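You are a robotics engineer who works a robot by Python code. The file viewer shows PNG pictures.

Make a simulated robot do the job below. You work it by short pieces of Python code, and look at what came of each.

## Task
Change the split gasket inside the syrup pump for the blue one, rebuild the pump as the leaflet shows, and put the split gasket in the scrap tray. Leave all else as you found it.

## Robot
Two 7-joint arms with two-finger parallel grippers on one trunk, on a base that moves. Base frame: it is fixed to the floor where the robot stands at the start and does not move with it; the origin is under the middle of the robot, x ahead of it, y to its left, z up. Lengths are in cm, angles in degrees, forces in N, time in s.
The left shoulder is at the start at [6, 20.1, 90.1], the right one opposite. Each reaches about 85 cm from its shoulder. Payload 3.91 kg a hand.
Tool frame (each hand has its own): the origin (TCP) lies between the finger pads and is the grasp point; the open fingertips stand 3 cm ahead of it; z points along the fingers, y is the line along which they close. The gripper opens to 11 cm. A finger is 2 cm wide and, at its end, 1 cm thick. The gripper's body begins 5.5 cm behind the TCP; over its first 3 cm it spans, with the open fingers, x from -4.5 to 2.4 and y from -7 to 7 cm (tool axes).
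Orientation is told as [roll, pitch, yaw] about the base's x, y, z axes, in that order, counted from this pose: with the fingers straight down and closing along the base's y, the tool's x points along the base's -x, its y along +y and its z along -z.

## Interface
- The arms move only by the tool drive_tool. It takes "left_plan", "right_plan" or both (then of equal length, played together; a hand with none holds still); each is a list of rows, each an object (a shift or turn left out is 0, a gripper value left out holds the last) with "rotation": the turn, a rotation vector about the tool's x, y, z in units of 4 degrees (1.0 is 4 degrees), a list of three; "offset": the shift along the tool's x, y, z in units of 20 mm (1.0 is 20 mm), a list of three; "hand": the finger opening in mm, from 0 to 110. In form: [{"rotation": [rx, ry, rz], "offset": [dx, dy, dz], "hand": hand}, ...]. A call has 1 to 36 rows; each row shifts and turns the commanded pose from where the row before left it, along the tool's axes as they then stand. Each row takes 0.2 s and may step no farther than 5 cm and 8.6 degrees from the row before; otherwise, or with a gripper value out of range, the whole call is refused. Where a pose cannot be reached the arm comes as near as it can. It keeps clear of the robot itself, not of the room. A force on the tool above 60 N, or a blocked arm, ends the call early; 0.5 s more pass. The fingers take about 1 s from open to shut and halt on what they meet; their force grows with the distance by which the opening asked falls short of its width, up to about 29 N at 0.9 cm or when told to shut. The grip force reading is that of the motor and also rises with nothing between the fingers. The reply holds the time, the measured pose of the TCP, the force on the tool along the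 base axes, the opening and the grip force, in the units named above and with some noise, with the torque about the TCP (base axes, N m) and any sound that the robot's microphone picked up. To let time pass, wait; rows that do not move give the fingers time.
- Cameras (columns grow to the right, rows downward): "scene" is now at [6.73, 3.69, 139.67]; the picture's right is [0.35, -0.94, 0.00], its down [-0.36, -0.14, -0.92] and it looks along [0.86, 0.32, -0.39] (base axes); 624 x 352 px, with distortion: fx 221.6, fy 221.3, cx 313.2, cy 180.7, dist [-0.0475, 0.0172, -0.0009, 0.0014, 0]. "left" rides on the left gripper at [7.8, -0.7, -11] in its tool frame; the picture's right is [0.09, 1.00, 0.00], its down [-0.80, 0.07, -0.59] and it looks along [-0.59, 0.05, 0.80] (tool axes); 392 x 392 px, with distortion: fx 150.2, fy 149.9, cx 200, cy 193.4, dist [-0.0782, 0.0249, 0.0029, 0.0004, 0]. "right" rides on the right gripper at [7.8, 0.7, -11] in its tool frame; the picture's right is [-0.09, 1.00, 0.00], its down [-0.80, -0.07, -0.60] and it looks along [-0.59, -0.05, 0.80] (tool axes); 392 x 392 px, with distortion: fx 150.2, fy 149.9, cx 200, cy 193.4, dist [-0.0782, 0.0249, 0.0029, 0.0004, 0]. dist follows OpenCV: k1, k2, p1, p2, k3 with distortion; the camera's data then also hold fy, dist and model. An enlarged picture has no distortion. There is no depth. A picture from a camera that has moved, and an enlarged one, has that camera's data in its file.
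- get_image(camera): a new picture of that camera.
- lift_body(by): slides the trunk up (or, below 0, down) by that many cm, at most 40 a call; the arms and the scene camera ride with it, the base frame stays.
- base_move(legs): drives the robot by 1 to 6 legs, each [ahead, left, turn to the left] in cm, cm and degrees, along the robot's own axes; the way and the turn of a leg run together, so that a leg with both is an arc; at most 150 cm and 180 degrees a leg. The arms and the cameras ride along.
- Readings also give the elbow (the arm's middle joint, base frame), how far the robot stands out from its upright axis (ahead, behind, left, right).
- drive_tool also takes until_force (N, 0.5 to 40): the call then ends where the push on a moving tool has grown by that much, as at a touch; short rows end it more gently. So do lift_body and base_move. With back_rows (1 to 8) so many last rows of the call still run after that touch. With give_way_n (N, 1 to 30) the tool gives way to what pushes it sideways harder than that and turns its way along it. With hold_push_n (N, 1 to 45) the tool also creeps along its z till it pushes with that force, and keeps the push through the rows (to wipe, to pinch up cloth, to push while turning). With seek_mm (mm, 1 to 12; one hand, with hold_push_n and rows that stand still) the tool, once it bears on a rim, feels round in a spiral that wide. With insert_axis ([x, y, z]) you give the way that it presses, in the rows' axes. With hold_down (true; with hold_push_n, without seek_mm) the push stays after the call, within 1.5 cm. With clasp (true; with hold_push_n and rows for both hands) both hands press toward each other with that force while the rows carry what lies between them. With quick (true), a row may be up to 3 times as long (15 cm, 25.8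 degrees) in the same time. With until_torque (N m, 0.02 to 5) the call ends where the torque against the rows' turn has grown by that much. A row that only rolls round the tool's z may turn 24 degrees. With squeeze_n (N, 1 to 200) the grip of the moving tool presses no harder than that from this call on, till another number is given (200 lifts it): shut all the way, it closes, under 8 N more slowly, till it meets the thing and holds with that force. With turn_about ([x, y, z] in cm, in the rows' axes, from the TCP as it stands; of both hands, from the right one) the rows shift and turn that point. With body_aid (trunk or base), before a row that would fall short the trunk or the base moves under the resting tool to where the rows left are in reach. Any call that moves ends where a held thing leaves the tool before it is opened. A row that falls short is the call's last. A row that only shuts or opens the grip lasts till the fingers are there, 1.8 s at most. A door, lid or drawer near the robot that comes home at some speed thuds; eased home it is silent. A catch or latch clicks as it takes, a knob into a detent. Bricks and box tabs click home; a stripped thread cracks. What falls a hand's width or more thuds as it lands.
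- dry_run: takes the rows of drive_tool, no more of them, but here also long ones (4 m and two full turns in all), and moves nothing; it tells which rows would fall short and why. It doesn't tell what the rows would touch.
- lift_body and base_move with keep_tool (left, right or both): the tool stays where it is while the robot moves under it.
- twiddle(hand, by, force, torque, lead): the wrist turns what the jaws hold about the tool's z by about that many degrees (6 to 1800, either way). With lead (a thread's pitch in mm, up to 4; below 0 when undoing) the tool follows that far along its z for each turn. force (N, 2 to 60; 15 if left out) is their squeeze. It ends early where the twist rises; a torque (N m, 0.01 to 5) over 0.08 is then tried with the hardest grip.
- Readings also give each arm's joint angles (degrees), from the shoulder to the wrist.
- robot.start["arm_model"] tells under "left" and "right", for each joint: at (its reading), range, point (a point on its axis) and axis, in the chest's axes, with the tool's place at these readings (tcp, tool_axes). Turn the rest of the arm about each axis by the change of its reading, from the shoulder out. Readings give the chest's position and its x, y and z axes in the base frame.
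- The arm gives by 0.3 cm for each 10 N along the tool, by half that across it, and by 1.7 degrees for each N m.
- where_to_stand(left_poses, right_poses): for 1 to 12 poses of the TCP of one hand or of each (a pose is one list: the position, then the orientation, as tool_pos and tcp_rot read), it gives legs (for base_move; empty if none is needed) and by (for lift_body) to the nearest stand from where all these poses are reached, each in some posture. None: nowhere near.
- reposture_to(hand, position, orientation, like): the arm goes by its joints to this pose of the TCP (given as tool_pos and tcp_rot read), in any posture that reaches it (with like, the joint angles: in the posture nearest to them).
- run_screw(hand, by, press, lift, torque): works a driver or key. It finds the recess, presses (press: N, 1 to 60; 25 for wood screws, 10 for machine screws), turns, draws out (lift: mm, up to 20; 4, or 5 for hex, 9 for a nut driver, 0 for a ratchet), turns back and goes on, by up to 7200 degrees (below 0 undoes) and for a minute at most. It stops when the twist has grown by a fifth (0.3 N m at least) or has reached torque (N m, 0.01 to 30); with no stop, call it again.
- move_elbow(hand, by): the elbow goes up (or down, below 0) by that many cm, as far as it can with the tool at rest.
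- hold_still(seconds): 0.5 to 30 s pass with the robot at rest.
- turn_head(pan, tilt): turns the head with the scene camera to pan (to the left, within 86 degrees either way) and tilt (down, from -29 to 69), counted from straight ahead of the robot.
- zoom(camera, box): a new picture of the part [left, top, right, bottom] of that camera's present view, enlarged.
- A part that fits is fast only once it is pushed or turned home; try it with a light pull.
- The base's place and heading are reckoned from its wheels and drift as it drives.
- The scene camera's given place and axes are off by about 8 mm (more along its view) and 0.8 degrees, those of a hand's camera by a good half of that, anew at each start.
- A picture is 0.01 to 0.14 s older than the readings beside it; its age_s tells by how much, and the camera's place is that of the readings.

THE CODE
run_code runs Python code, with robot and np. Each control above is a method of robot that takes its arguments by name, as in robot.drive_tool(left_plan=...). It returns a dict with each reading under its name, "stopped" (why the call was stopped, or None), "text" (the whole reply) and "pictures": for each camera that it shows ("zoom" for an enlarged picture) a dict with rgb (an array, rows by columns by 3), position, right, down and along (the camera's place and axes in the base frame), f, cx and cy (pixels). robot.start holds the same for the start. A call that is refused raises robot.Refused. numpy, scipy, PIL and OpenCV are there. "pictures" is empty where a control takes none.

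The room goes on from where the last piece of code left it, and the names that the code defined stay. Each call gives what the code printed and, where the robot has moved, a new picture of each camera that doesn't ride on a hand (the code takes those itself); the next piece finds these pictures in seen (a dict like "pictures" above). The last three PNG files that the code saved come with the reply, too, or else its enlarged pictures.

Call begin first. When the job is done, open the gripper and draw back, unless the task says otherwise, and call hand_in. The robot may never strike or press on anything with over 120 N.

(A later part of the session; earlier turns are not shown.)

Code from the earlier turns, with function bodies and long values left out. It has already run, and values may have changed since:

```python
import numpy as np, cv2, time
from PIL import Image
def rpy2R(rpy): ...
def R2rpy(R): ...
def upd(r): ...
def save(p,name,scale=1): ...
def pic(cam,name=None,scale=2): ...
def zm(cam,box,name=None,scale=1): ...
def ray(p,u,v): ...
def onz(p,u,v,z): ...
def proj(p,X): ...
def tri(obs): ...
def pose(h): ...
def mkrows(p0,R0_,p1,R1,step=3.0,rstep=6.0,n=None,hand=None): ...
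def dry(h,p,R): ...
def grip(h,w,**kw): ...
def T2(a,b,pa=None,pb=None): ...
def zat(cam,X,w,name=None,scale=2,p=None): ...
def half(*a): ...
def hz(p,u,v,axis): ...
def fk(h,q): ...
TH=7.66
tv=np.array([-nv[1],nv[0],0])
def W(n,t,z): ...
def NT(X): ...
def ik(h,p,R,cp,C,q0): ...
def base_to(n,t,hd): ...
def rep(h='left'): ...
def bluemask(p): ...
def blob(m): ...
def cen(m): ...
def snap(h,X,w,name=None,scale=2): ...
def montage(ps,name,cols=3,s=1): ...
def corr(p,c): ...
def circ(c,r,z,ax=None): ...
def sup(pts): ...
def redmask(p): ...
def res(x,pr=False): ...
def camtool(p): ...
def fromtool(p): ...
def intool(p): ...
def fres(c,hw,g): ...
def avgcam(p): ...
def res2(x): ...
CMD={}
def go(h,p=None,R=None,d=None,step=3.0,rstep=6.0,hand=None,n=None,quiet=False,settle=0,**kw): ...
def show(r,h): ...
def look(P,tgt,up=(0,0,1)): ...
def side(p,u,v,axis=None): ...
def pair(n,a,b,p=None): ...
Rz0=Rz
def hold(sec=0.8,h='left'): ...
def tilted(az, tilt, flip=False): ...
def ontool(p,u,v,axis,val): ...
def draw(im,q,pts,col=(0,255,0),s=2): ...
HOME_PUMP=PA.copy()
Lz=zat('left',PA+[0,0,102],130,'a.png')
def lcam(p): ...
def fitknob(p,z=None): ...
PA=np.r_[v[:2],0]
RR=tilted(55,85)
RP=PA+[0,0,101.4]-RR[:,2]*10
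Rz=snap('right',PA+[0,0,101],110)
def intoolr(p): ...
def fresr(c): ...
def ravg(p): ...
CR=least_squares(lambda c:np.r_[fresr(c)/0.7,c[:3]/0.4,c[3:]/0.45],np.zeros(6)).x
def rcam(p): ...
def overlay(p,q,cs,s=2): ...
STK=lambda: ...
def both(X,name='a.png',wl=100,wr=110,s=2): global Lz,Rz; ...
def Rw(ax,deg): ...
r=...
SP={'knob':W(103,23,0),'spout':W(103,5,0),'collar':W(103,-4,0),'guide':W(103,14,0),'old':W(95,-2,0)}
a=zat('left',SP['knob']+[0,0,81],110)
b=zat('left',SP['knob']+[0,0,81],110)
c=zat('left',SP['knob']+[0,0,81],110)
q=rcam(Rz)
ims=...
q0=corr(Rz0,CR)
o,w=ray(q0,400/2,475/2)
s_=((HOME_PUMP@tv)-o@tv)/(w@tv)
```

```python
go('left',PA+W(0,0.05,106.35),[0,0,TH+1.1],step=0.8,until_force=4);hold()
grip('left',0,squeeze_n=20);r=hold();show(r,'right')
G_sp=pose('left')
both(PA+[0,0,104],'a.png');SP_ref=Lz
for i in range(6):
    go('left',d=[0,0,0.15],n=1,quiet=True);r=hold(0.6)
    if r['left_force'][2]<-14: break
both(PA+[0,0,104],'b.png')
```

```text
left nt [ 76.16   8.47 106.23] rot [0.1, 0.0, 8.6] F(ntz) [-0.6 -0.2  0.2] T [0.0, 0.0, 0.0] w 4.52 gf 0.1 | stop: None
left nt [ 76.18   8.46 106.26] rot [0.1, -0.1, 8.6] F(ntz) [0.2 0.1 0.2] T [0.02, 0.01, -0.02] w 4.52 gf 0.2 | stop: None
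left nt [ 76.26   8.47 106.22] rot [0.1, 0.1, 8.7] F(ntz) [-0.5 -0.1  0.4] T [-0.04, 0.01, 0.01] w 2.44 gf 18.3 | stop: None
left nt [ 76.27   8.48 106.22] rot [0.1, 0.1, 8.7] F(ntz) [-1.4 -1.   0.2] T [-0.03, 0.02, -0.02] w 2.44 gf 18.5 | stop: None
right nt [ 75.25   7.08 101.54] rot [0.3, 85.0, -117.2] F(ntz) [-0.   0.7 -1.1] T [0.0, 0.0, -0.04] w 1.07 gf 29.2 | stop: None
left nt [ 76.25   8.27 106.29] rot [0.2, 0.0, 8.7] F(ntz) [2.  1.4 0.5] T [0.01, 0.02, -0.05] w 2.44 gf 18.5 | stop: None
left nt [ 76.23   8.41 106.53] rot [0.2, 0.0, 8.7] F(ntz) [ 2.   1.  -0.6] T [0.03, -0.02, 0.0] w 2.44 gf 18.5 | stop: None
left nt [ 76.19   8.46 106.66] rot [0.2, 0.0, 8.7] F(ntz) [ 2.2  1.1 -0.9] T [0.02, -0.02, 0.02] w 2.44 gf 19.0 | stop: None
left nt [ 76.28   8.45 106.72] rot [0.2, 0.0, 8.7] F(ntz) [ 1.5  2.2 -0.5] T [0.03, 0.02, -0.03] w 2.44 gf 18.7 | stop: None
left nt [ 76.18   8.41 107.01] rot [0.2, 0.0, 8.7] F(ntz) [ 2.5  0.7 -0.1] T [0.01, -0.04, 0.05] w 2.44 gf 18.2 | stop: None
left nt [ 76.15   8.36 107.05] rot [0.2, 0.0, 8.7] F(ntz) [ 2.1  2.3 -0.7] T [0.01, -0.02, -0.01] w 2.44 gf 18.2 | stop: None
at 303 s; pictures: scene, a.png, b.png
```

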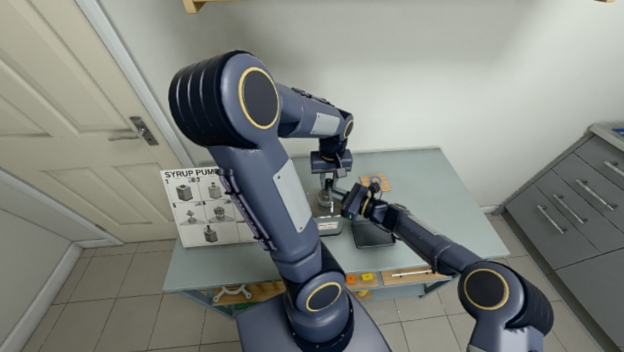

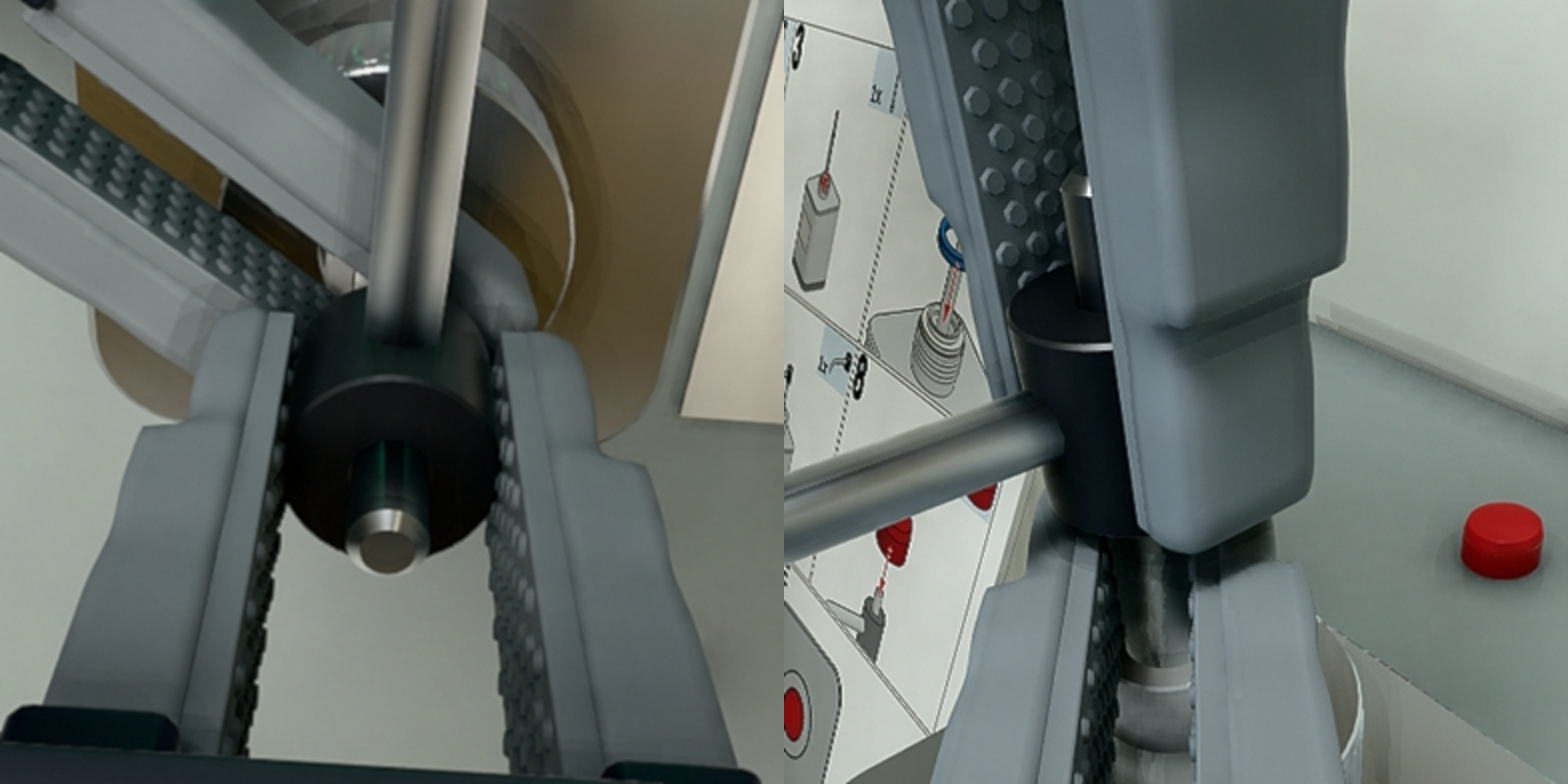

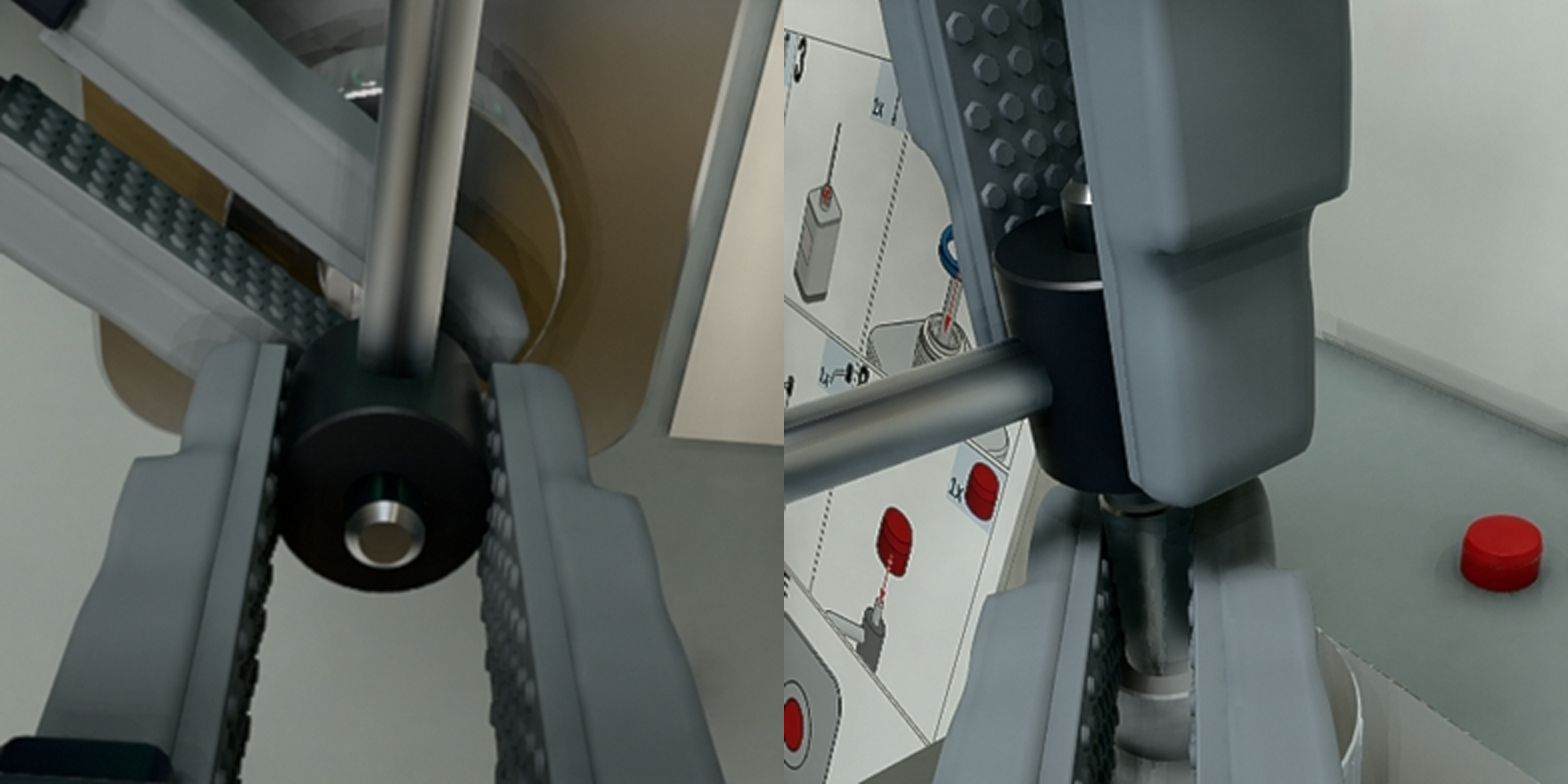

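```python
go('left',d=W(0.06,0.06,0),n=1)
go('left',d=[0,0,4.2],step=0.3,until_force=6)
both(PA+[0,0,107],'a.png',100,130);SP_ref2=Lz
go('left',d=[0,0,4])
go('left',SP['spout']+[0,0,115],[0,0,TH])
RT_sp=Rw(tv,5.4)@rpy2R([0,0,TH]);print(NT(RT_sp[:,0]))
go('left',SP['spout']+[0,0,85.2],RT_sp,step=2,settle=2)
a=zat('left',SP['spout']+W(-4,0,81),170);b=zat('right',SP['spout']+W(-4,0,82),70);montage([a,b],'b.png',2,2)
```

```text
left nt [ 76.15   8.39 107.05] rot [0.2, 0.0, 8.6] F(ntz) [ 1.7 -0.1 -1.1] T [-0.02, -0.02, 0.01] w 2.44 gf 18.4 | stop: None
left nt [ 76.3    8.34 111.32] rot [0.2, 0.1, 8.7] F(ntz) [0.3 0.5 1.3] T [0.0, -0.04, 0.02] w 2.44 gf 18.4 | stop: None
left nt [ 76.17   8.49 115.15] rot [0.2, 0.1, 8.7] F(ntz) [-0.5 -0.4 -0.2] T [0.01, -0.02, 0.0] w 2.44 gf 18.6 | stop: None
left nt [102.95   5.03 115.  ] rot [-0.3, -0.3, 7.7] F(ntz) [ 0.3  0.2 -0.2] T [-0.01, -0.01, 0.04] w 2.44 gf 18.9 | stop: None
[-1.   -0.    0.09]
left nt [103.     4.89  85.18] rot [0.0, 5.3, 7.7] F(ntz) [-0.5 -1.   0.5] T [0.02, 0.02, -0.02] w 2.44 gf 18.1 | stop: None
at 315 s; pictures: scene, a.png, b.png
```

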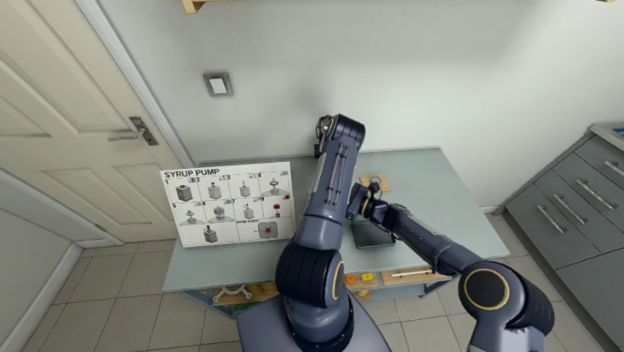

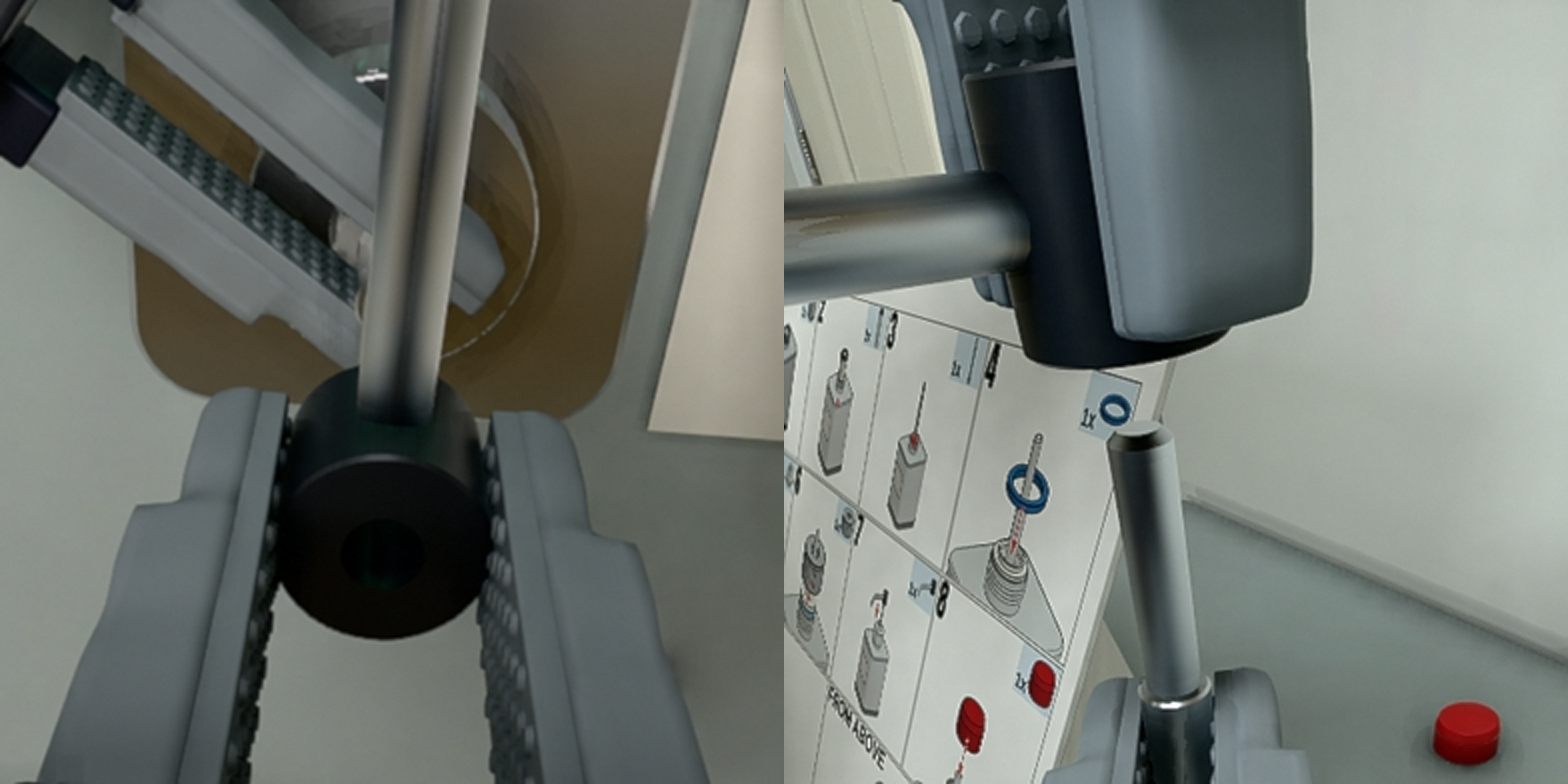

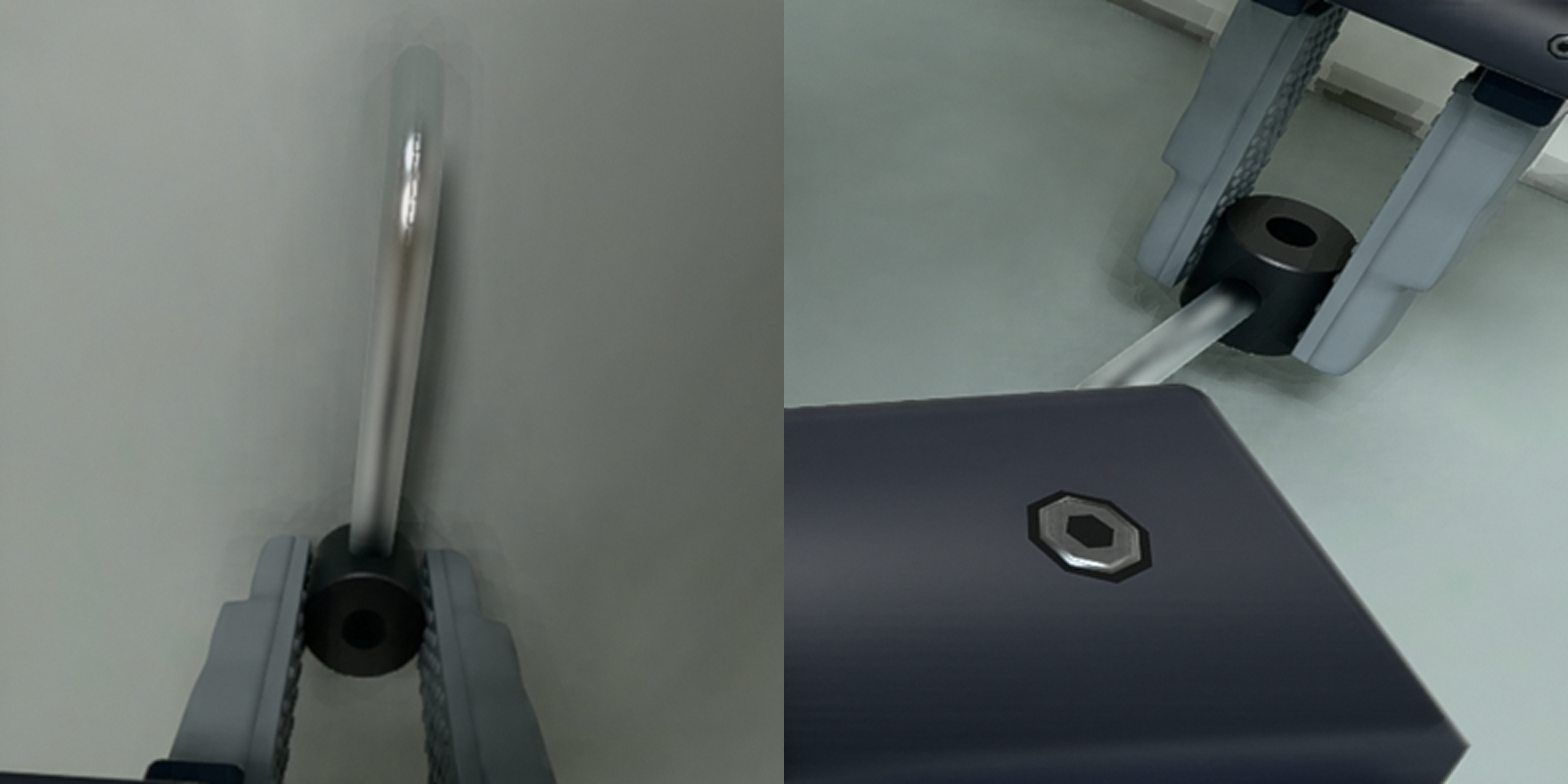

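```python
go('left',d=[0,0,-2.2],step=0.1,until_force=2.5);hold()
S_put=pose('left')
X=SP['spout']+W(-4,0,81)
a=zat('left',X,170)
grip('left',31);hold(1.0)
b=zat('left',X,170)
grip('left',45)
c=zat('left',X,170);montage([a,b,c],'b.png',3,1.3)
```

```text
left nt [103.07   5.03  83.29] rot [0.1, 5.3, 7.6] F(ntz) [ 1.1 -0.3  0.8] T [0.01, -0.01, 0.0] w 2.44 gf 18.6 | stop: stopped in row 21 (left hand): the force on the tool changed by as much as was asked; the commanded pose now lies on the row's line, as far along as the tool got
left nt [103.06   5.02  83.29] rot [0.1, 5.3, 7.6] F(ntz) [ 1.2 -0.3  0.9] T [0.03, -0.01, -0.01] w 2.44 gf 18.4 | stop: None
left nt [102.98   5.09  83.45] rot [-0.1, 5.4, 7.6] F(ntz) [-0.3  0.3 -1.1] T [0.02, 0.01, -0.02] w 3.05 gf 0.1 | stop: None
left nt [102.99   5.08  83.46] rot [-0.1, 5.4, 7.6] F(ntz) [-0.4 -0.1 -0.4] T [-0.03, 0.01, 0.02] w 3.05 gf 0.0 | stop: None
left nt [103.1    5.04  83.37] rot [0.0, 5.5, 7.6] F(ntz) [-0.  -0.2  0. ] T [0.03, 0.0, -0.03] w 4.45 gf 0.1 | stop: None
at 323 s; pictures: scene, b.png
```

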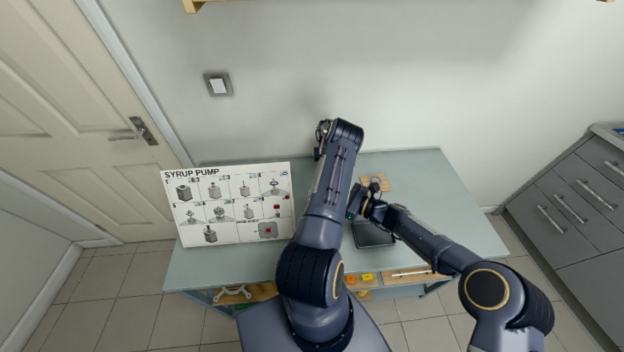

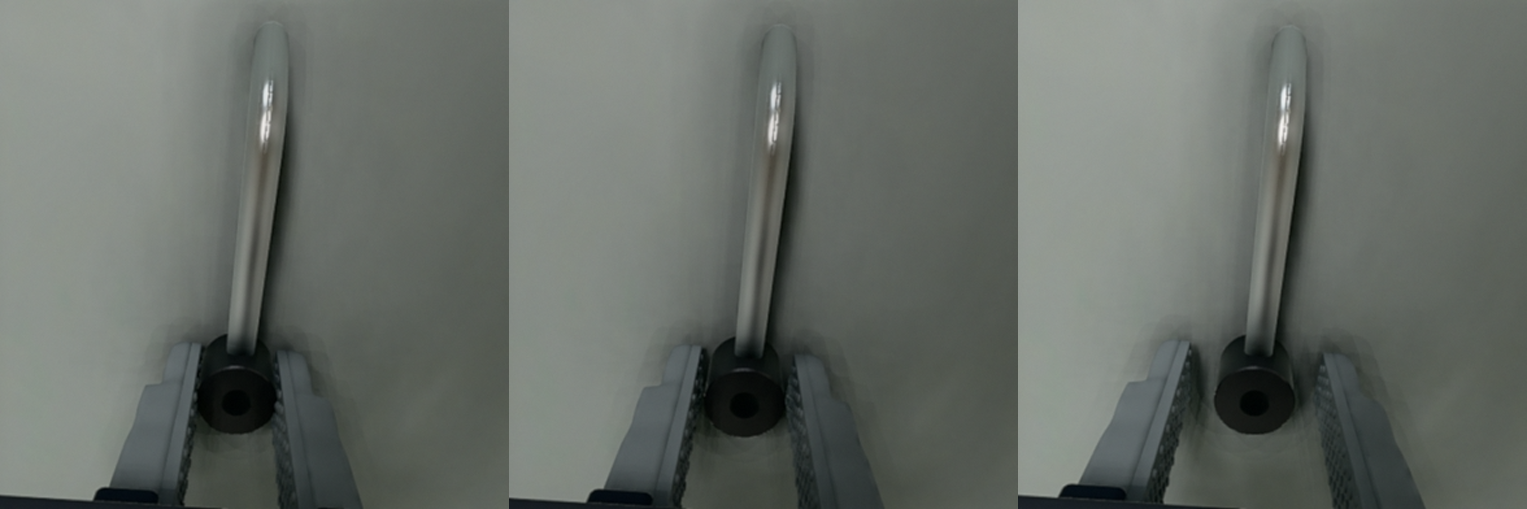

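```python
S_ref=zat('left',X,170);S_ref['tool']=pose('left')
go('left',d=-RT_sp[:,2]*6,step=1.0)
go('left',W(100,6,114),[0,0,TH],hand=30)
go('left',PA+[0,0,113],[0,0,TH],settle=2)
go('left',PA+W(0,0.05,107.6),[0,0,TH],step=1,until_force=4)
grip('left',0,squeeze_n=10);hold()
grip('right',40)
go('right',RP,RR,step=1.0)
go('left',d=[0,0,-2.2],step=0.15,until_force=2.5)
grip('left',80)
go('left',PA+[0,0,111],[0,0,TH],settle=2)
both(PA+[0,0,100],'a.png',90,100)
```

```text
left nt [103.7    4.7   89.44] rot [0.0, 5.4, 7.6] F(ntz) [0.5 0.6 0. ] T [0.02, -0.02, -0.02] w 4.45 gf 0.1 | stop: None
left nt [ 99.95   5.99 113.99] rot [0.1, 0.3, 7.8] F(ntz) [ 0.7 -0.6  0.4] T [-0.04, 0.0, 0.03] w 3.04 gf 0.2 | stop: None
left nt [ 76.27   8.41 113.19] rot [0.1, 0.1, 7.8] F(ntz) [ 0.1  0.7 -0.1] T [0.0, 0.02, 0.01] w 3.04 gf 0.1 | stop: None
left nt [ 76.32   8.47 107.59] rot [0.1, 0.2, 7.7] F(ntz) [-0.2 -0.1  0.4] T [-0.03, -0.02, 0.01] w 3.04 gf 0.0 | stop: None
left nt [ 76.3    8.44 107.59] rot [0.3, 0.3, 7.7] F(ntz) [-1.3 -0.5  0.5] T [0.01, 0.04, 0.01] w 0.81 gf 19.9 | stop: None
left nt [ 76.31   8.45 107.59] rot [0.3, 0.3, 7.7] F(ntz) [-1.  -1.1 -0.1] T [-0.05, 0.02, 0.02] w 0.8 gf 19.3 | stop: None
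right nt [ 75.19   7.04 101.58] rot [-1.0, 85.1, -118.3] F(ntz) [-0.7 -0.4  0.1] T [0.02, 0.06, -0.02] w 3.98 gf 0.0 | stop: None
right nt [ 70.41   0.2  102.42] rot [-0.9, 85.1, -118.2] F(ntz) [ 1.4  0.  -0.3] T [0.0, 0.0, 0.03] w 3.98 gf 0.0 | stop: None
left nt [ 76.3    8.46 106.94] rot [0.0, 0.0, 7.7] F(ntz) [1.4 1.3 0.1] T [0.09, -0.1, -0.02] w 0.8 gf 19.0 | stop: stopped in row 5 (left hand): the force on the tool changed by as much as was asked; the commanded pose now lies on the row's line, as far along as the tool got
left nt [ 76.16   8.47 107.02] rot [0.1, 0.1, 7.6] F(ntz) [ 0.2  1.1 -0.8] T [0.0, -0.04, -0.03] w 8.02 gf 0.1 | stop: None
left nt [ 76.01   8.28 111.01] rot [0.1, 0.1, 7.6] F(ntz) [0.4 1.  0.1] T [-0.02, -0.02, -0.03] w 8.02 gf 0.0 | stop: None
at 342 s; pictures: scene, a.png
```

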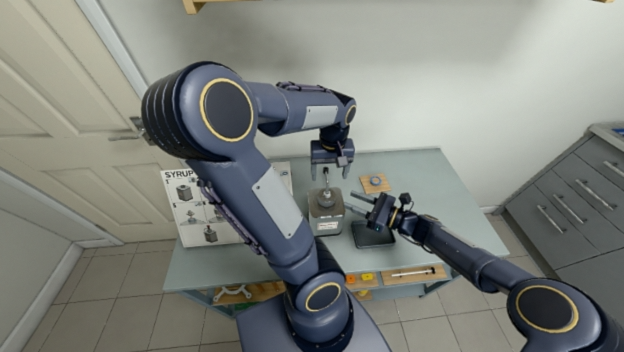

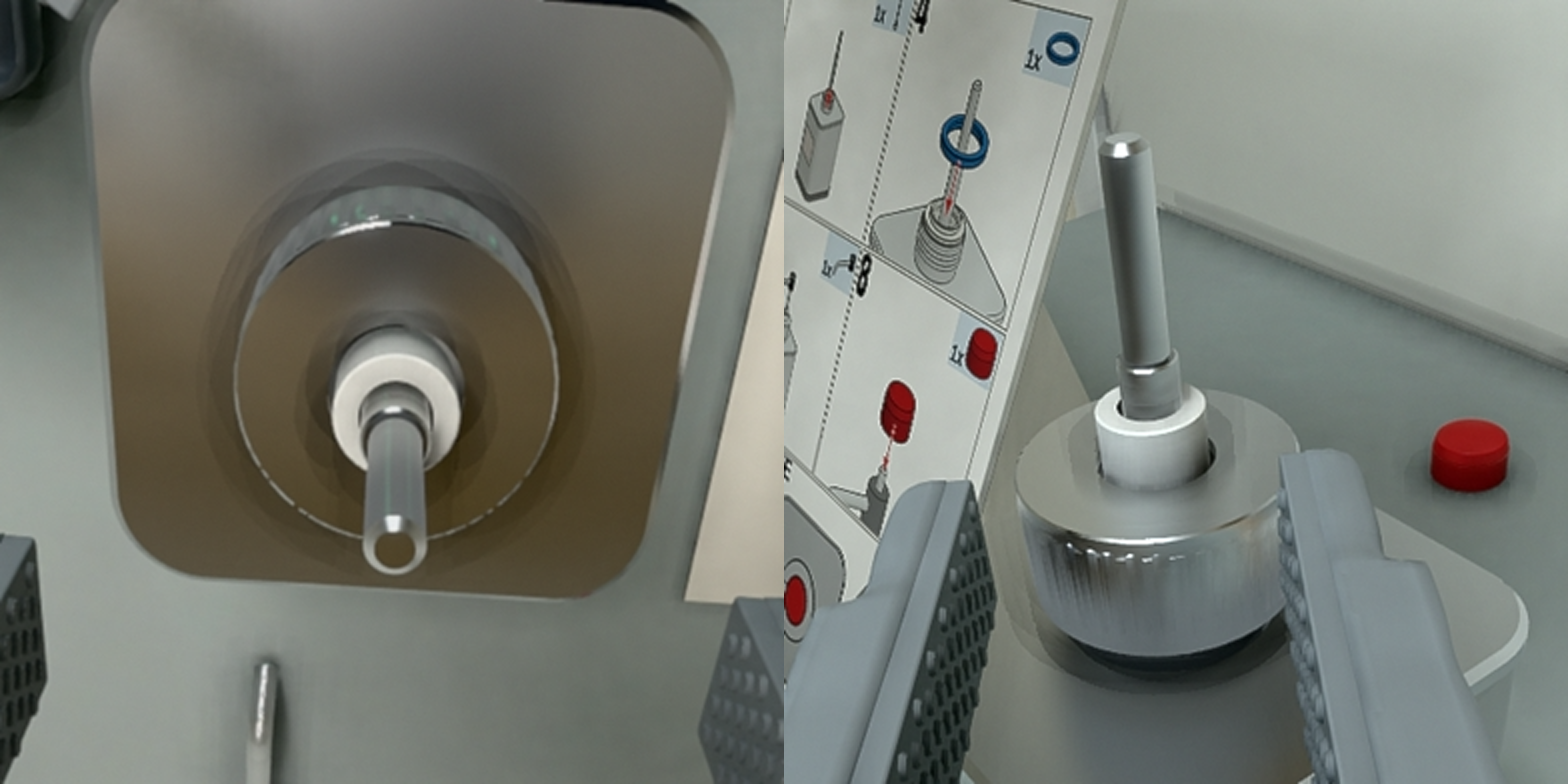

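```python
cs=[(PA,2.92,98.85),(PA,1.1,100.05),(PA,0.48,105.0)]
Image.fromarray(np.hstack([overlay(Lz,lcam(Lz),cs),overlay(Rz,rcam(Rz),cs)])).save('a.png')
RP2=RP-RR[:,2]*5
go('right',RP2,RR,hand=110)
go('left',PA+[0,0,100.35],[0,0,TH],step=1,until_force=4,hand=72);hold()
grip('left',0,squeeze_n=200);hold()
both(PA+[0,0,96],'b.png',200,130)
go('left',R=[0,0,TH+12],rstep=1.5,until_torque=0.9);hold()
both(PA+[0,0,96],'c.png',200,130)
```

```text
right nt [ 67.72  -3.92 102.71] rot [-3.3, 84.8, -120.7] F(ntz) [-0.3  1.   0.2] T [0.02, 0.02, -0.01] w 10.96 gf 0.0 | stop: None
left nt [ 76.27   8.43 100.33] rot [-0.2, 0.1, 7.6] F(ntz) [-0.3  0.2 -0.1] T [0.01, -0.01, -0.01] w 7.18 gf 0.2 | stop: None
left nt [ 76.18   8.23 100.41] rot [-0.2, 0.1, 7.6] F(ntz) [ 0.  -0.5  0.5] T [0.02, 0.02, 0.0] w 7.18 gf 0.0 | stop: None
left nt [ 76.32   8.53 100.39] rot [0.0, 0.1, 7.6] F(ntz) [ 1.7  5.2 -0.1] T [-0.01, -0.06, -0.02] w 5.79 gf 28.3 | stop: None
left nt [ 76.32   8.53 100.39] rot [0.0, 0.1, 7.6] F(ntz) [1.8 5.3 1. ] T [-0.06, -0.09, 0.0] w 5.79 gf 28.7 | stop: None
left nt [ 76.27   8.51 100.41] rot [0.3, 0.0, 18.8] F(ntz) [-0.3  4.8 -0.2] T [0.1, -0.06, -0.42] w 5.74 gf 27.8 | stop: None
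left nt [ 76.27   8.51 100.41] rot [0.3, 0.4, 19.2] F(ntz) [-0.6  4.4  0.1] T [0.16, -0.03, -0.29] w 5.74 gf 27.5 | stop: None
at 354 s; pictures: scene, a.png, b.png, c.png
```

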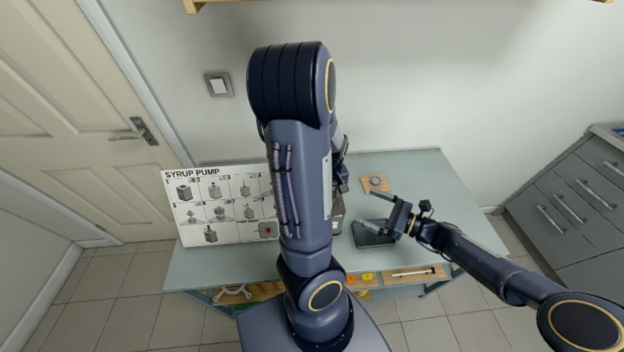

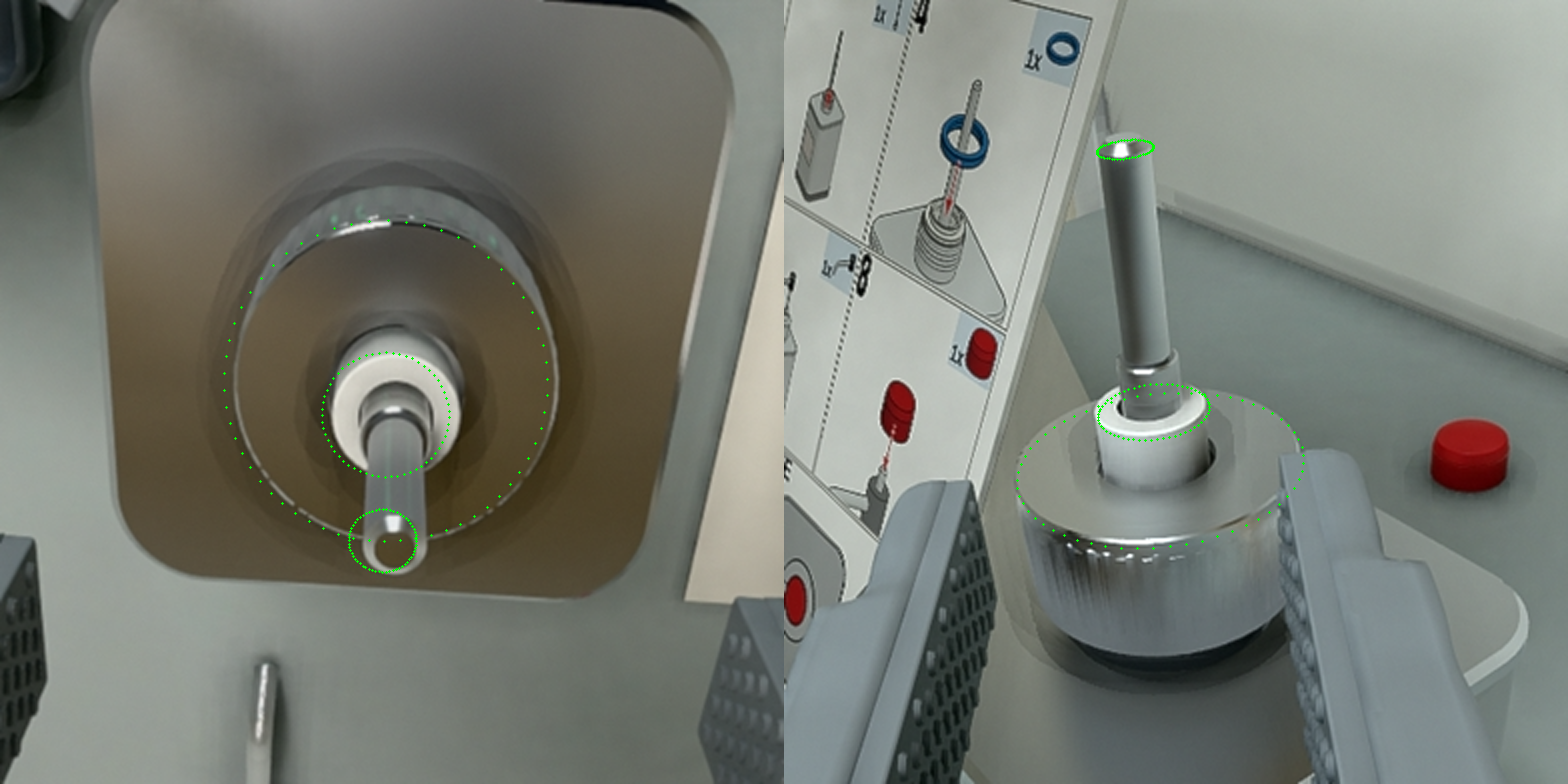

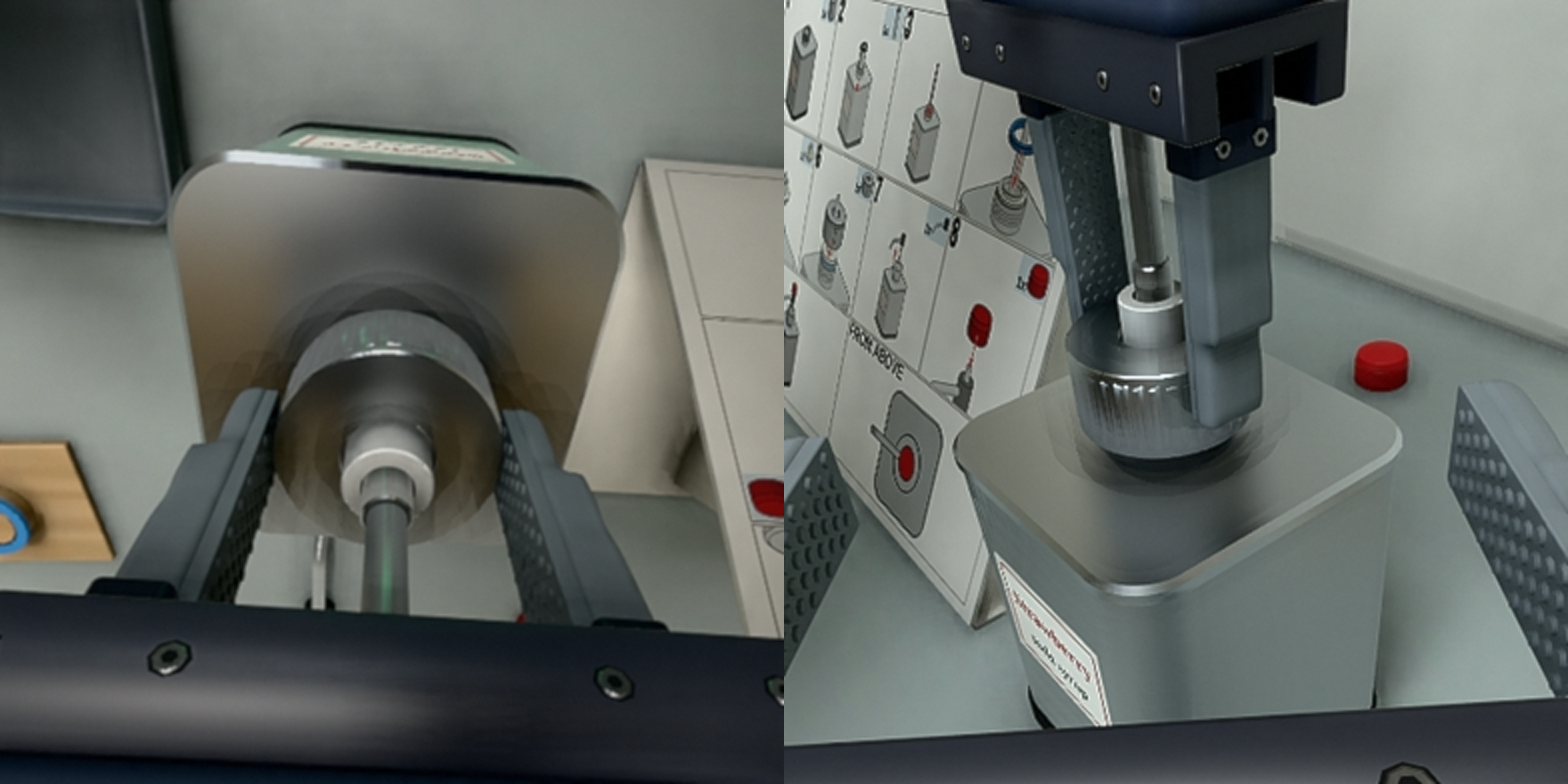

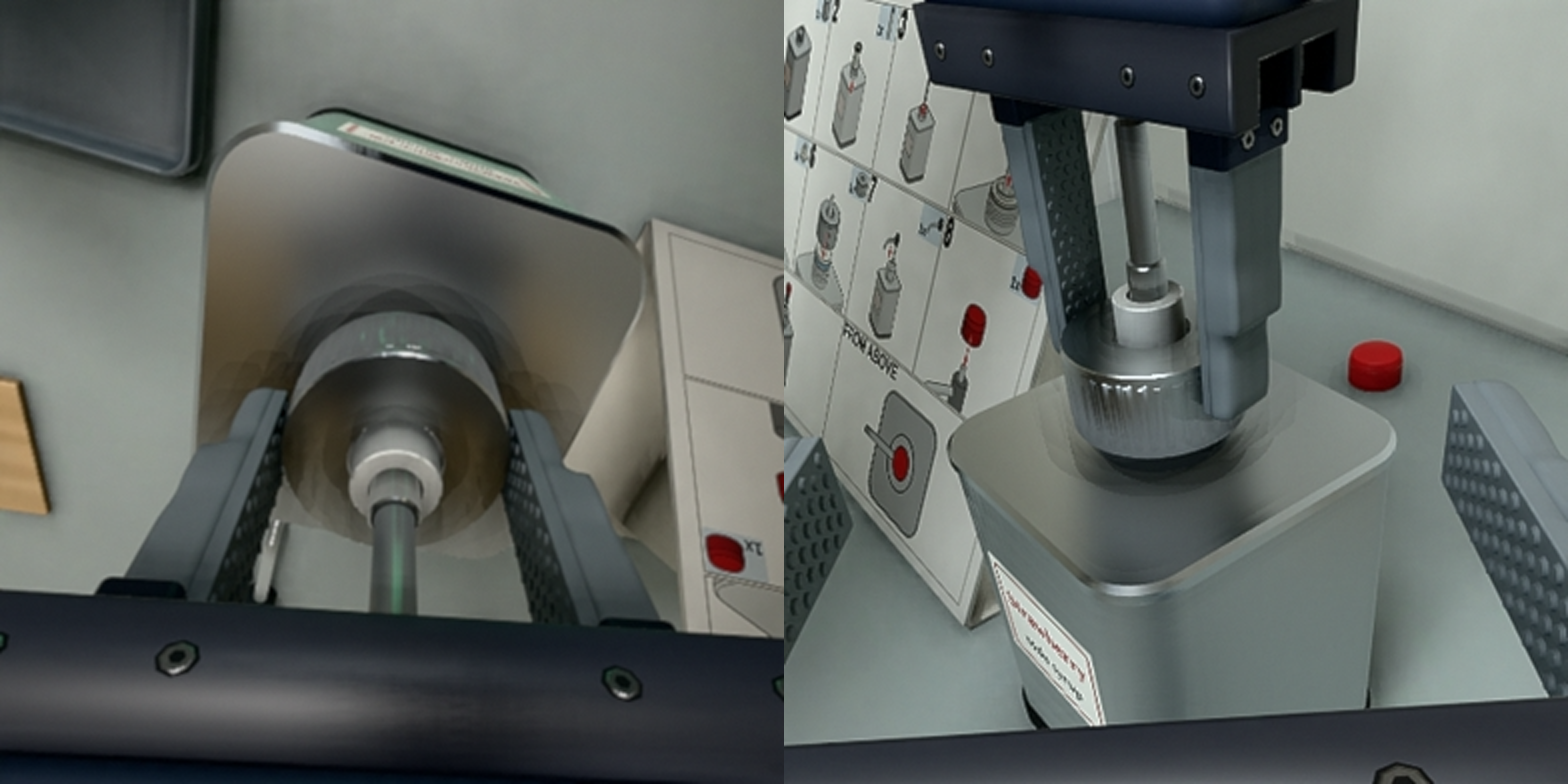

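```python
go('left',d=W(0,0.14,0),n=1);hold()
ims=[]
for k in range(4):
    go('left',R=Rw([0,0,1],15)@CMD['left'][1],d=[0,0,0.0125],rstep=2.5,until_torque=0.9)
    ims.append(zat('right',PA+[0,0,96],130))
hold()
montage(ims,'a.png',2,1.5)
```

```text
left nt [ 76.27   8.51 100.41] rot [0.2, 0.3, 19.2] F(ntz) [0.8 1.6 0.1] T [0.17, 0.03, -0.31] w 5.74 gf 27.4 | stop: None
left nt [ 76.28   8.52 100.41] rot [0.2, 0.3, 19.2] F(ntz) [1.6 1.4 0.3] T [0.19, 0.0, -0.3] w 5.74 gf 28.0 | stop: None
left nt [ 76.26   8.5  100.42] rot [0.2, 0.0, 34.4] F(ntz) [-1.6  2.3  0.7] T [-0.01, -0.05, -0.14] w 5.74 gf 27.6 | stop: None
left nt [ 76.28   8.49 100.43] rot [0.2, 0.0, 49.4] F(ntz) [-0.7 -0.7  0.1] T [0.03, -0.01, -0.1] w 5.74 gf 27.3 | stop: None
left nt [ 76.29   8.49 100.44] rot [0.1, 0.0, 64.9] F(ntz) [ 1.7 -1.9  0.2] T [-0.02, -0.03, 0.0] w 5.74 gf 27.9 | stop: None
left nt [ 76.26   8.44 100.4 ] rot [0.2, 0.0, 79.2] F(ntz) [1.3 0.9 3.8] T [0.01, -0.01, -0.04] w 5.74 gf 27.7 | stop: None
left nt [ 76.26   8.44 100.4 ] rot [0.2, 0.0, 79.4] F(ntz) [2.  3.6 3.1] T [-0.02, -0.04, -0.06] w 5.74 gf 27.3 | stop: None
at 362 s; pictures: scene, a.png
```

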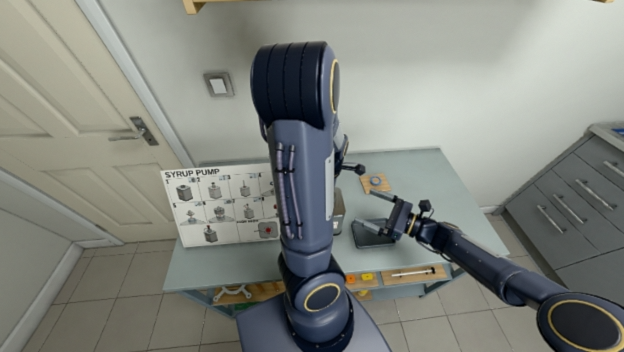

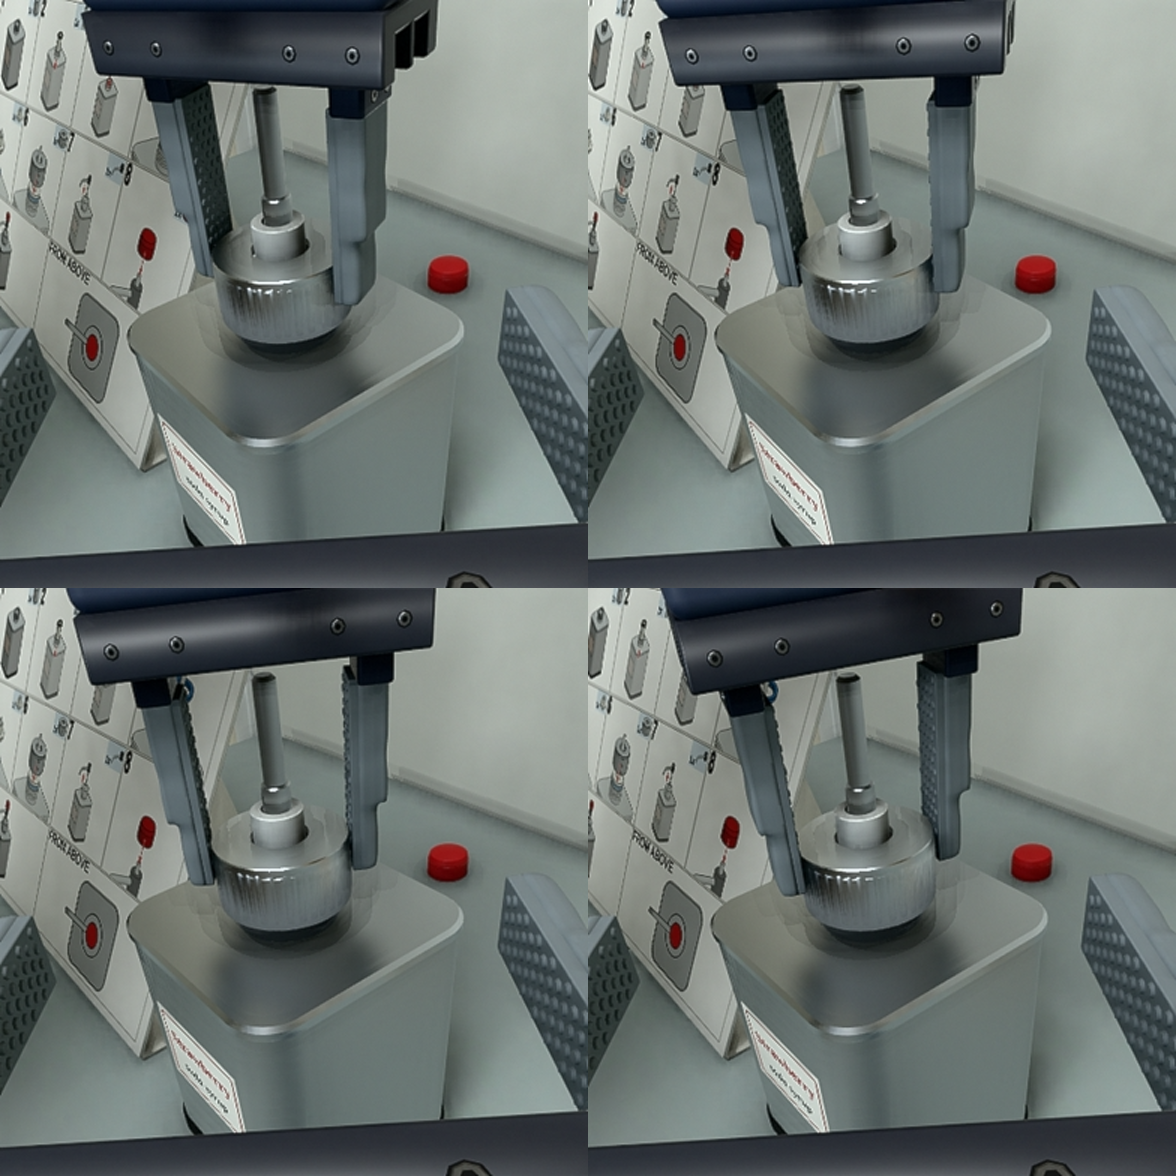

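```python
PA=W(76.28,8.49,0)
r=upd(robot.twiddle(hand='left',by=-360,force=20,lead=-3));print(r['text']);CMD.pop('left',None)
both(PA+[0,0,98],'a.png',160,100)
```

```text
time_s: 395.8
left_tool_pos: [74.48, 18.56, 100.79]
left_tcp_rot: [0.5, 0.2, 79.6]
left_force: [0.1, -0.6, 1.3]
left_mean force: [-0.16, 0.34, 0.2]
left_wrist_torque: [-0.02, -0.01, -0.01]
left_width: 7.25
left_finger_force: 0.0
left_joint angles: [-21.9, 14.1, -81.2, 122.8, 5.5, 38.4, 81.3]
left_elbow: [55.29, 19.23, 145.93]
right_tool_pos: [67.63, 5.12, 102.7]
right_tcp_rot: [-3.3, 85.0, -120.7]
right_force: [0.4, -0.4, -0.2]
right_mean force: [-0.05, -0.2, 0.17]
right_wrist_torque: [0.0, 0.0, -0.02]
right_width: 10.96
right_finger_force: 0.0
right_joint angles: [-30.1, 80.8, 15.2, 71.4, 66.3, 61.2, 46.3]
right_elbow: [34.32, -15.66, 124.85]
trunk travel left (down, up): [-58.5, 0.5]
robot x, y, heading: [23.39, 18.07, -62.4]
stands out: [50.0, 28.7, 51.2, 29.5]
chest position: [23.99, 18.19, 114.1]
chest axes: [[0.4624, -0.8867, -0.0016], [0.8866, 0.4624, -0.0015], [0.0021, -0.0008, 1.0]]
head pan, tilt: [65.1, 50.0]
fingers rolled: -360.0
strokes: 4
at 396 s; pictures: scene, a.png
```

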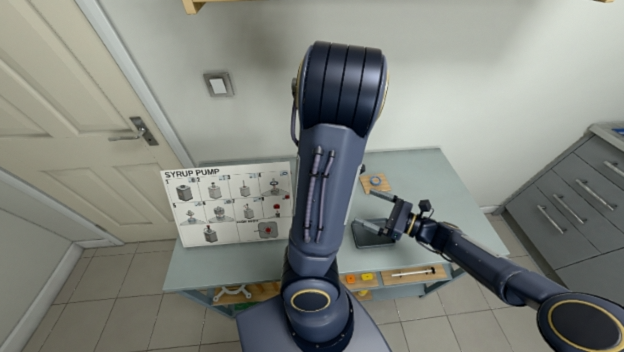

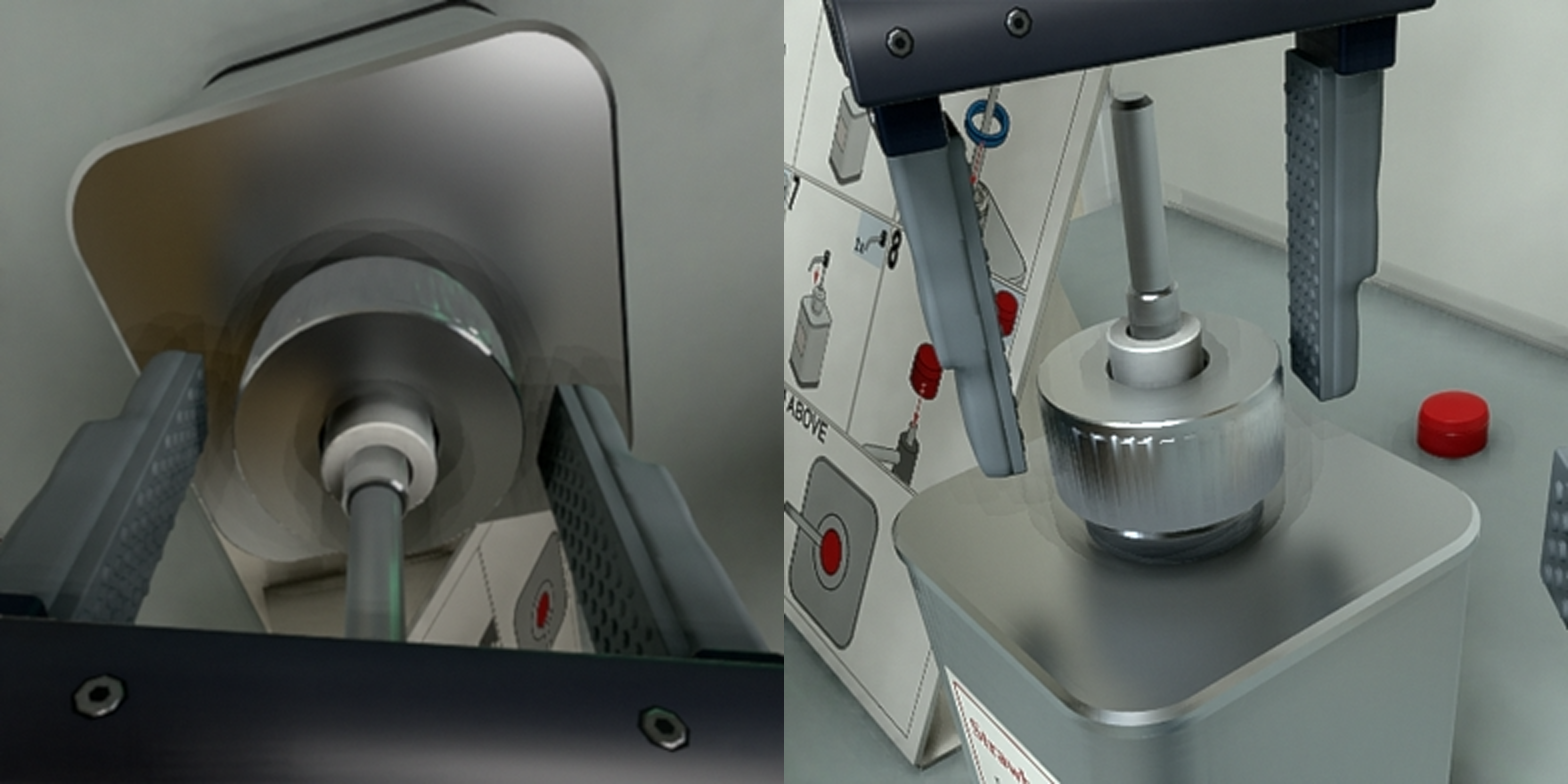

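```python
def short(r):
    print([l for l in r['text'].split('\n') if not any(l.startswith(s) for s in ('time_s','right_','trunk','robot x','stands','chest','head','left_elbow'))])
r=upd(robot.twiddle(hand='left',by=-360,force=20,lead=-3.5));short(r);CMD.pop('left',None)
both(PA+[0,0,98],'a.png',160,100)
```

```text
['left_tool_pos: [74.5, 18.65, 101.12]', 'left_tcp_rot: [1.0, 0.9, 80.5]', 'left_force: [0.1, -0.2, -0.6]', 'left_mean force: [-0.39, 0.34, 0.1]', 'left_wrist_torque: [-0.02, -0.02, 0.01]', 'left_width: 7.25', 'left_finger_force: 0.0', 'left_joint angles: [-24.3, 16.2, -85.5, 122.4, 10.5, 40.2, 77.1]', 'fingers rolled: -360.0', 'strokes: 4']
at 429 s; pictures: scene, a.png
```

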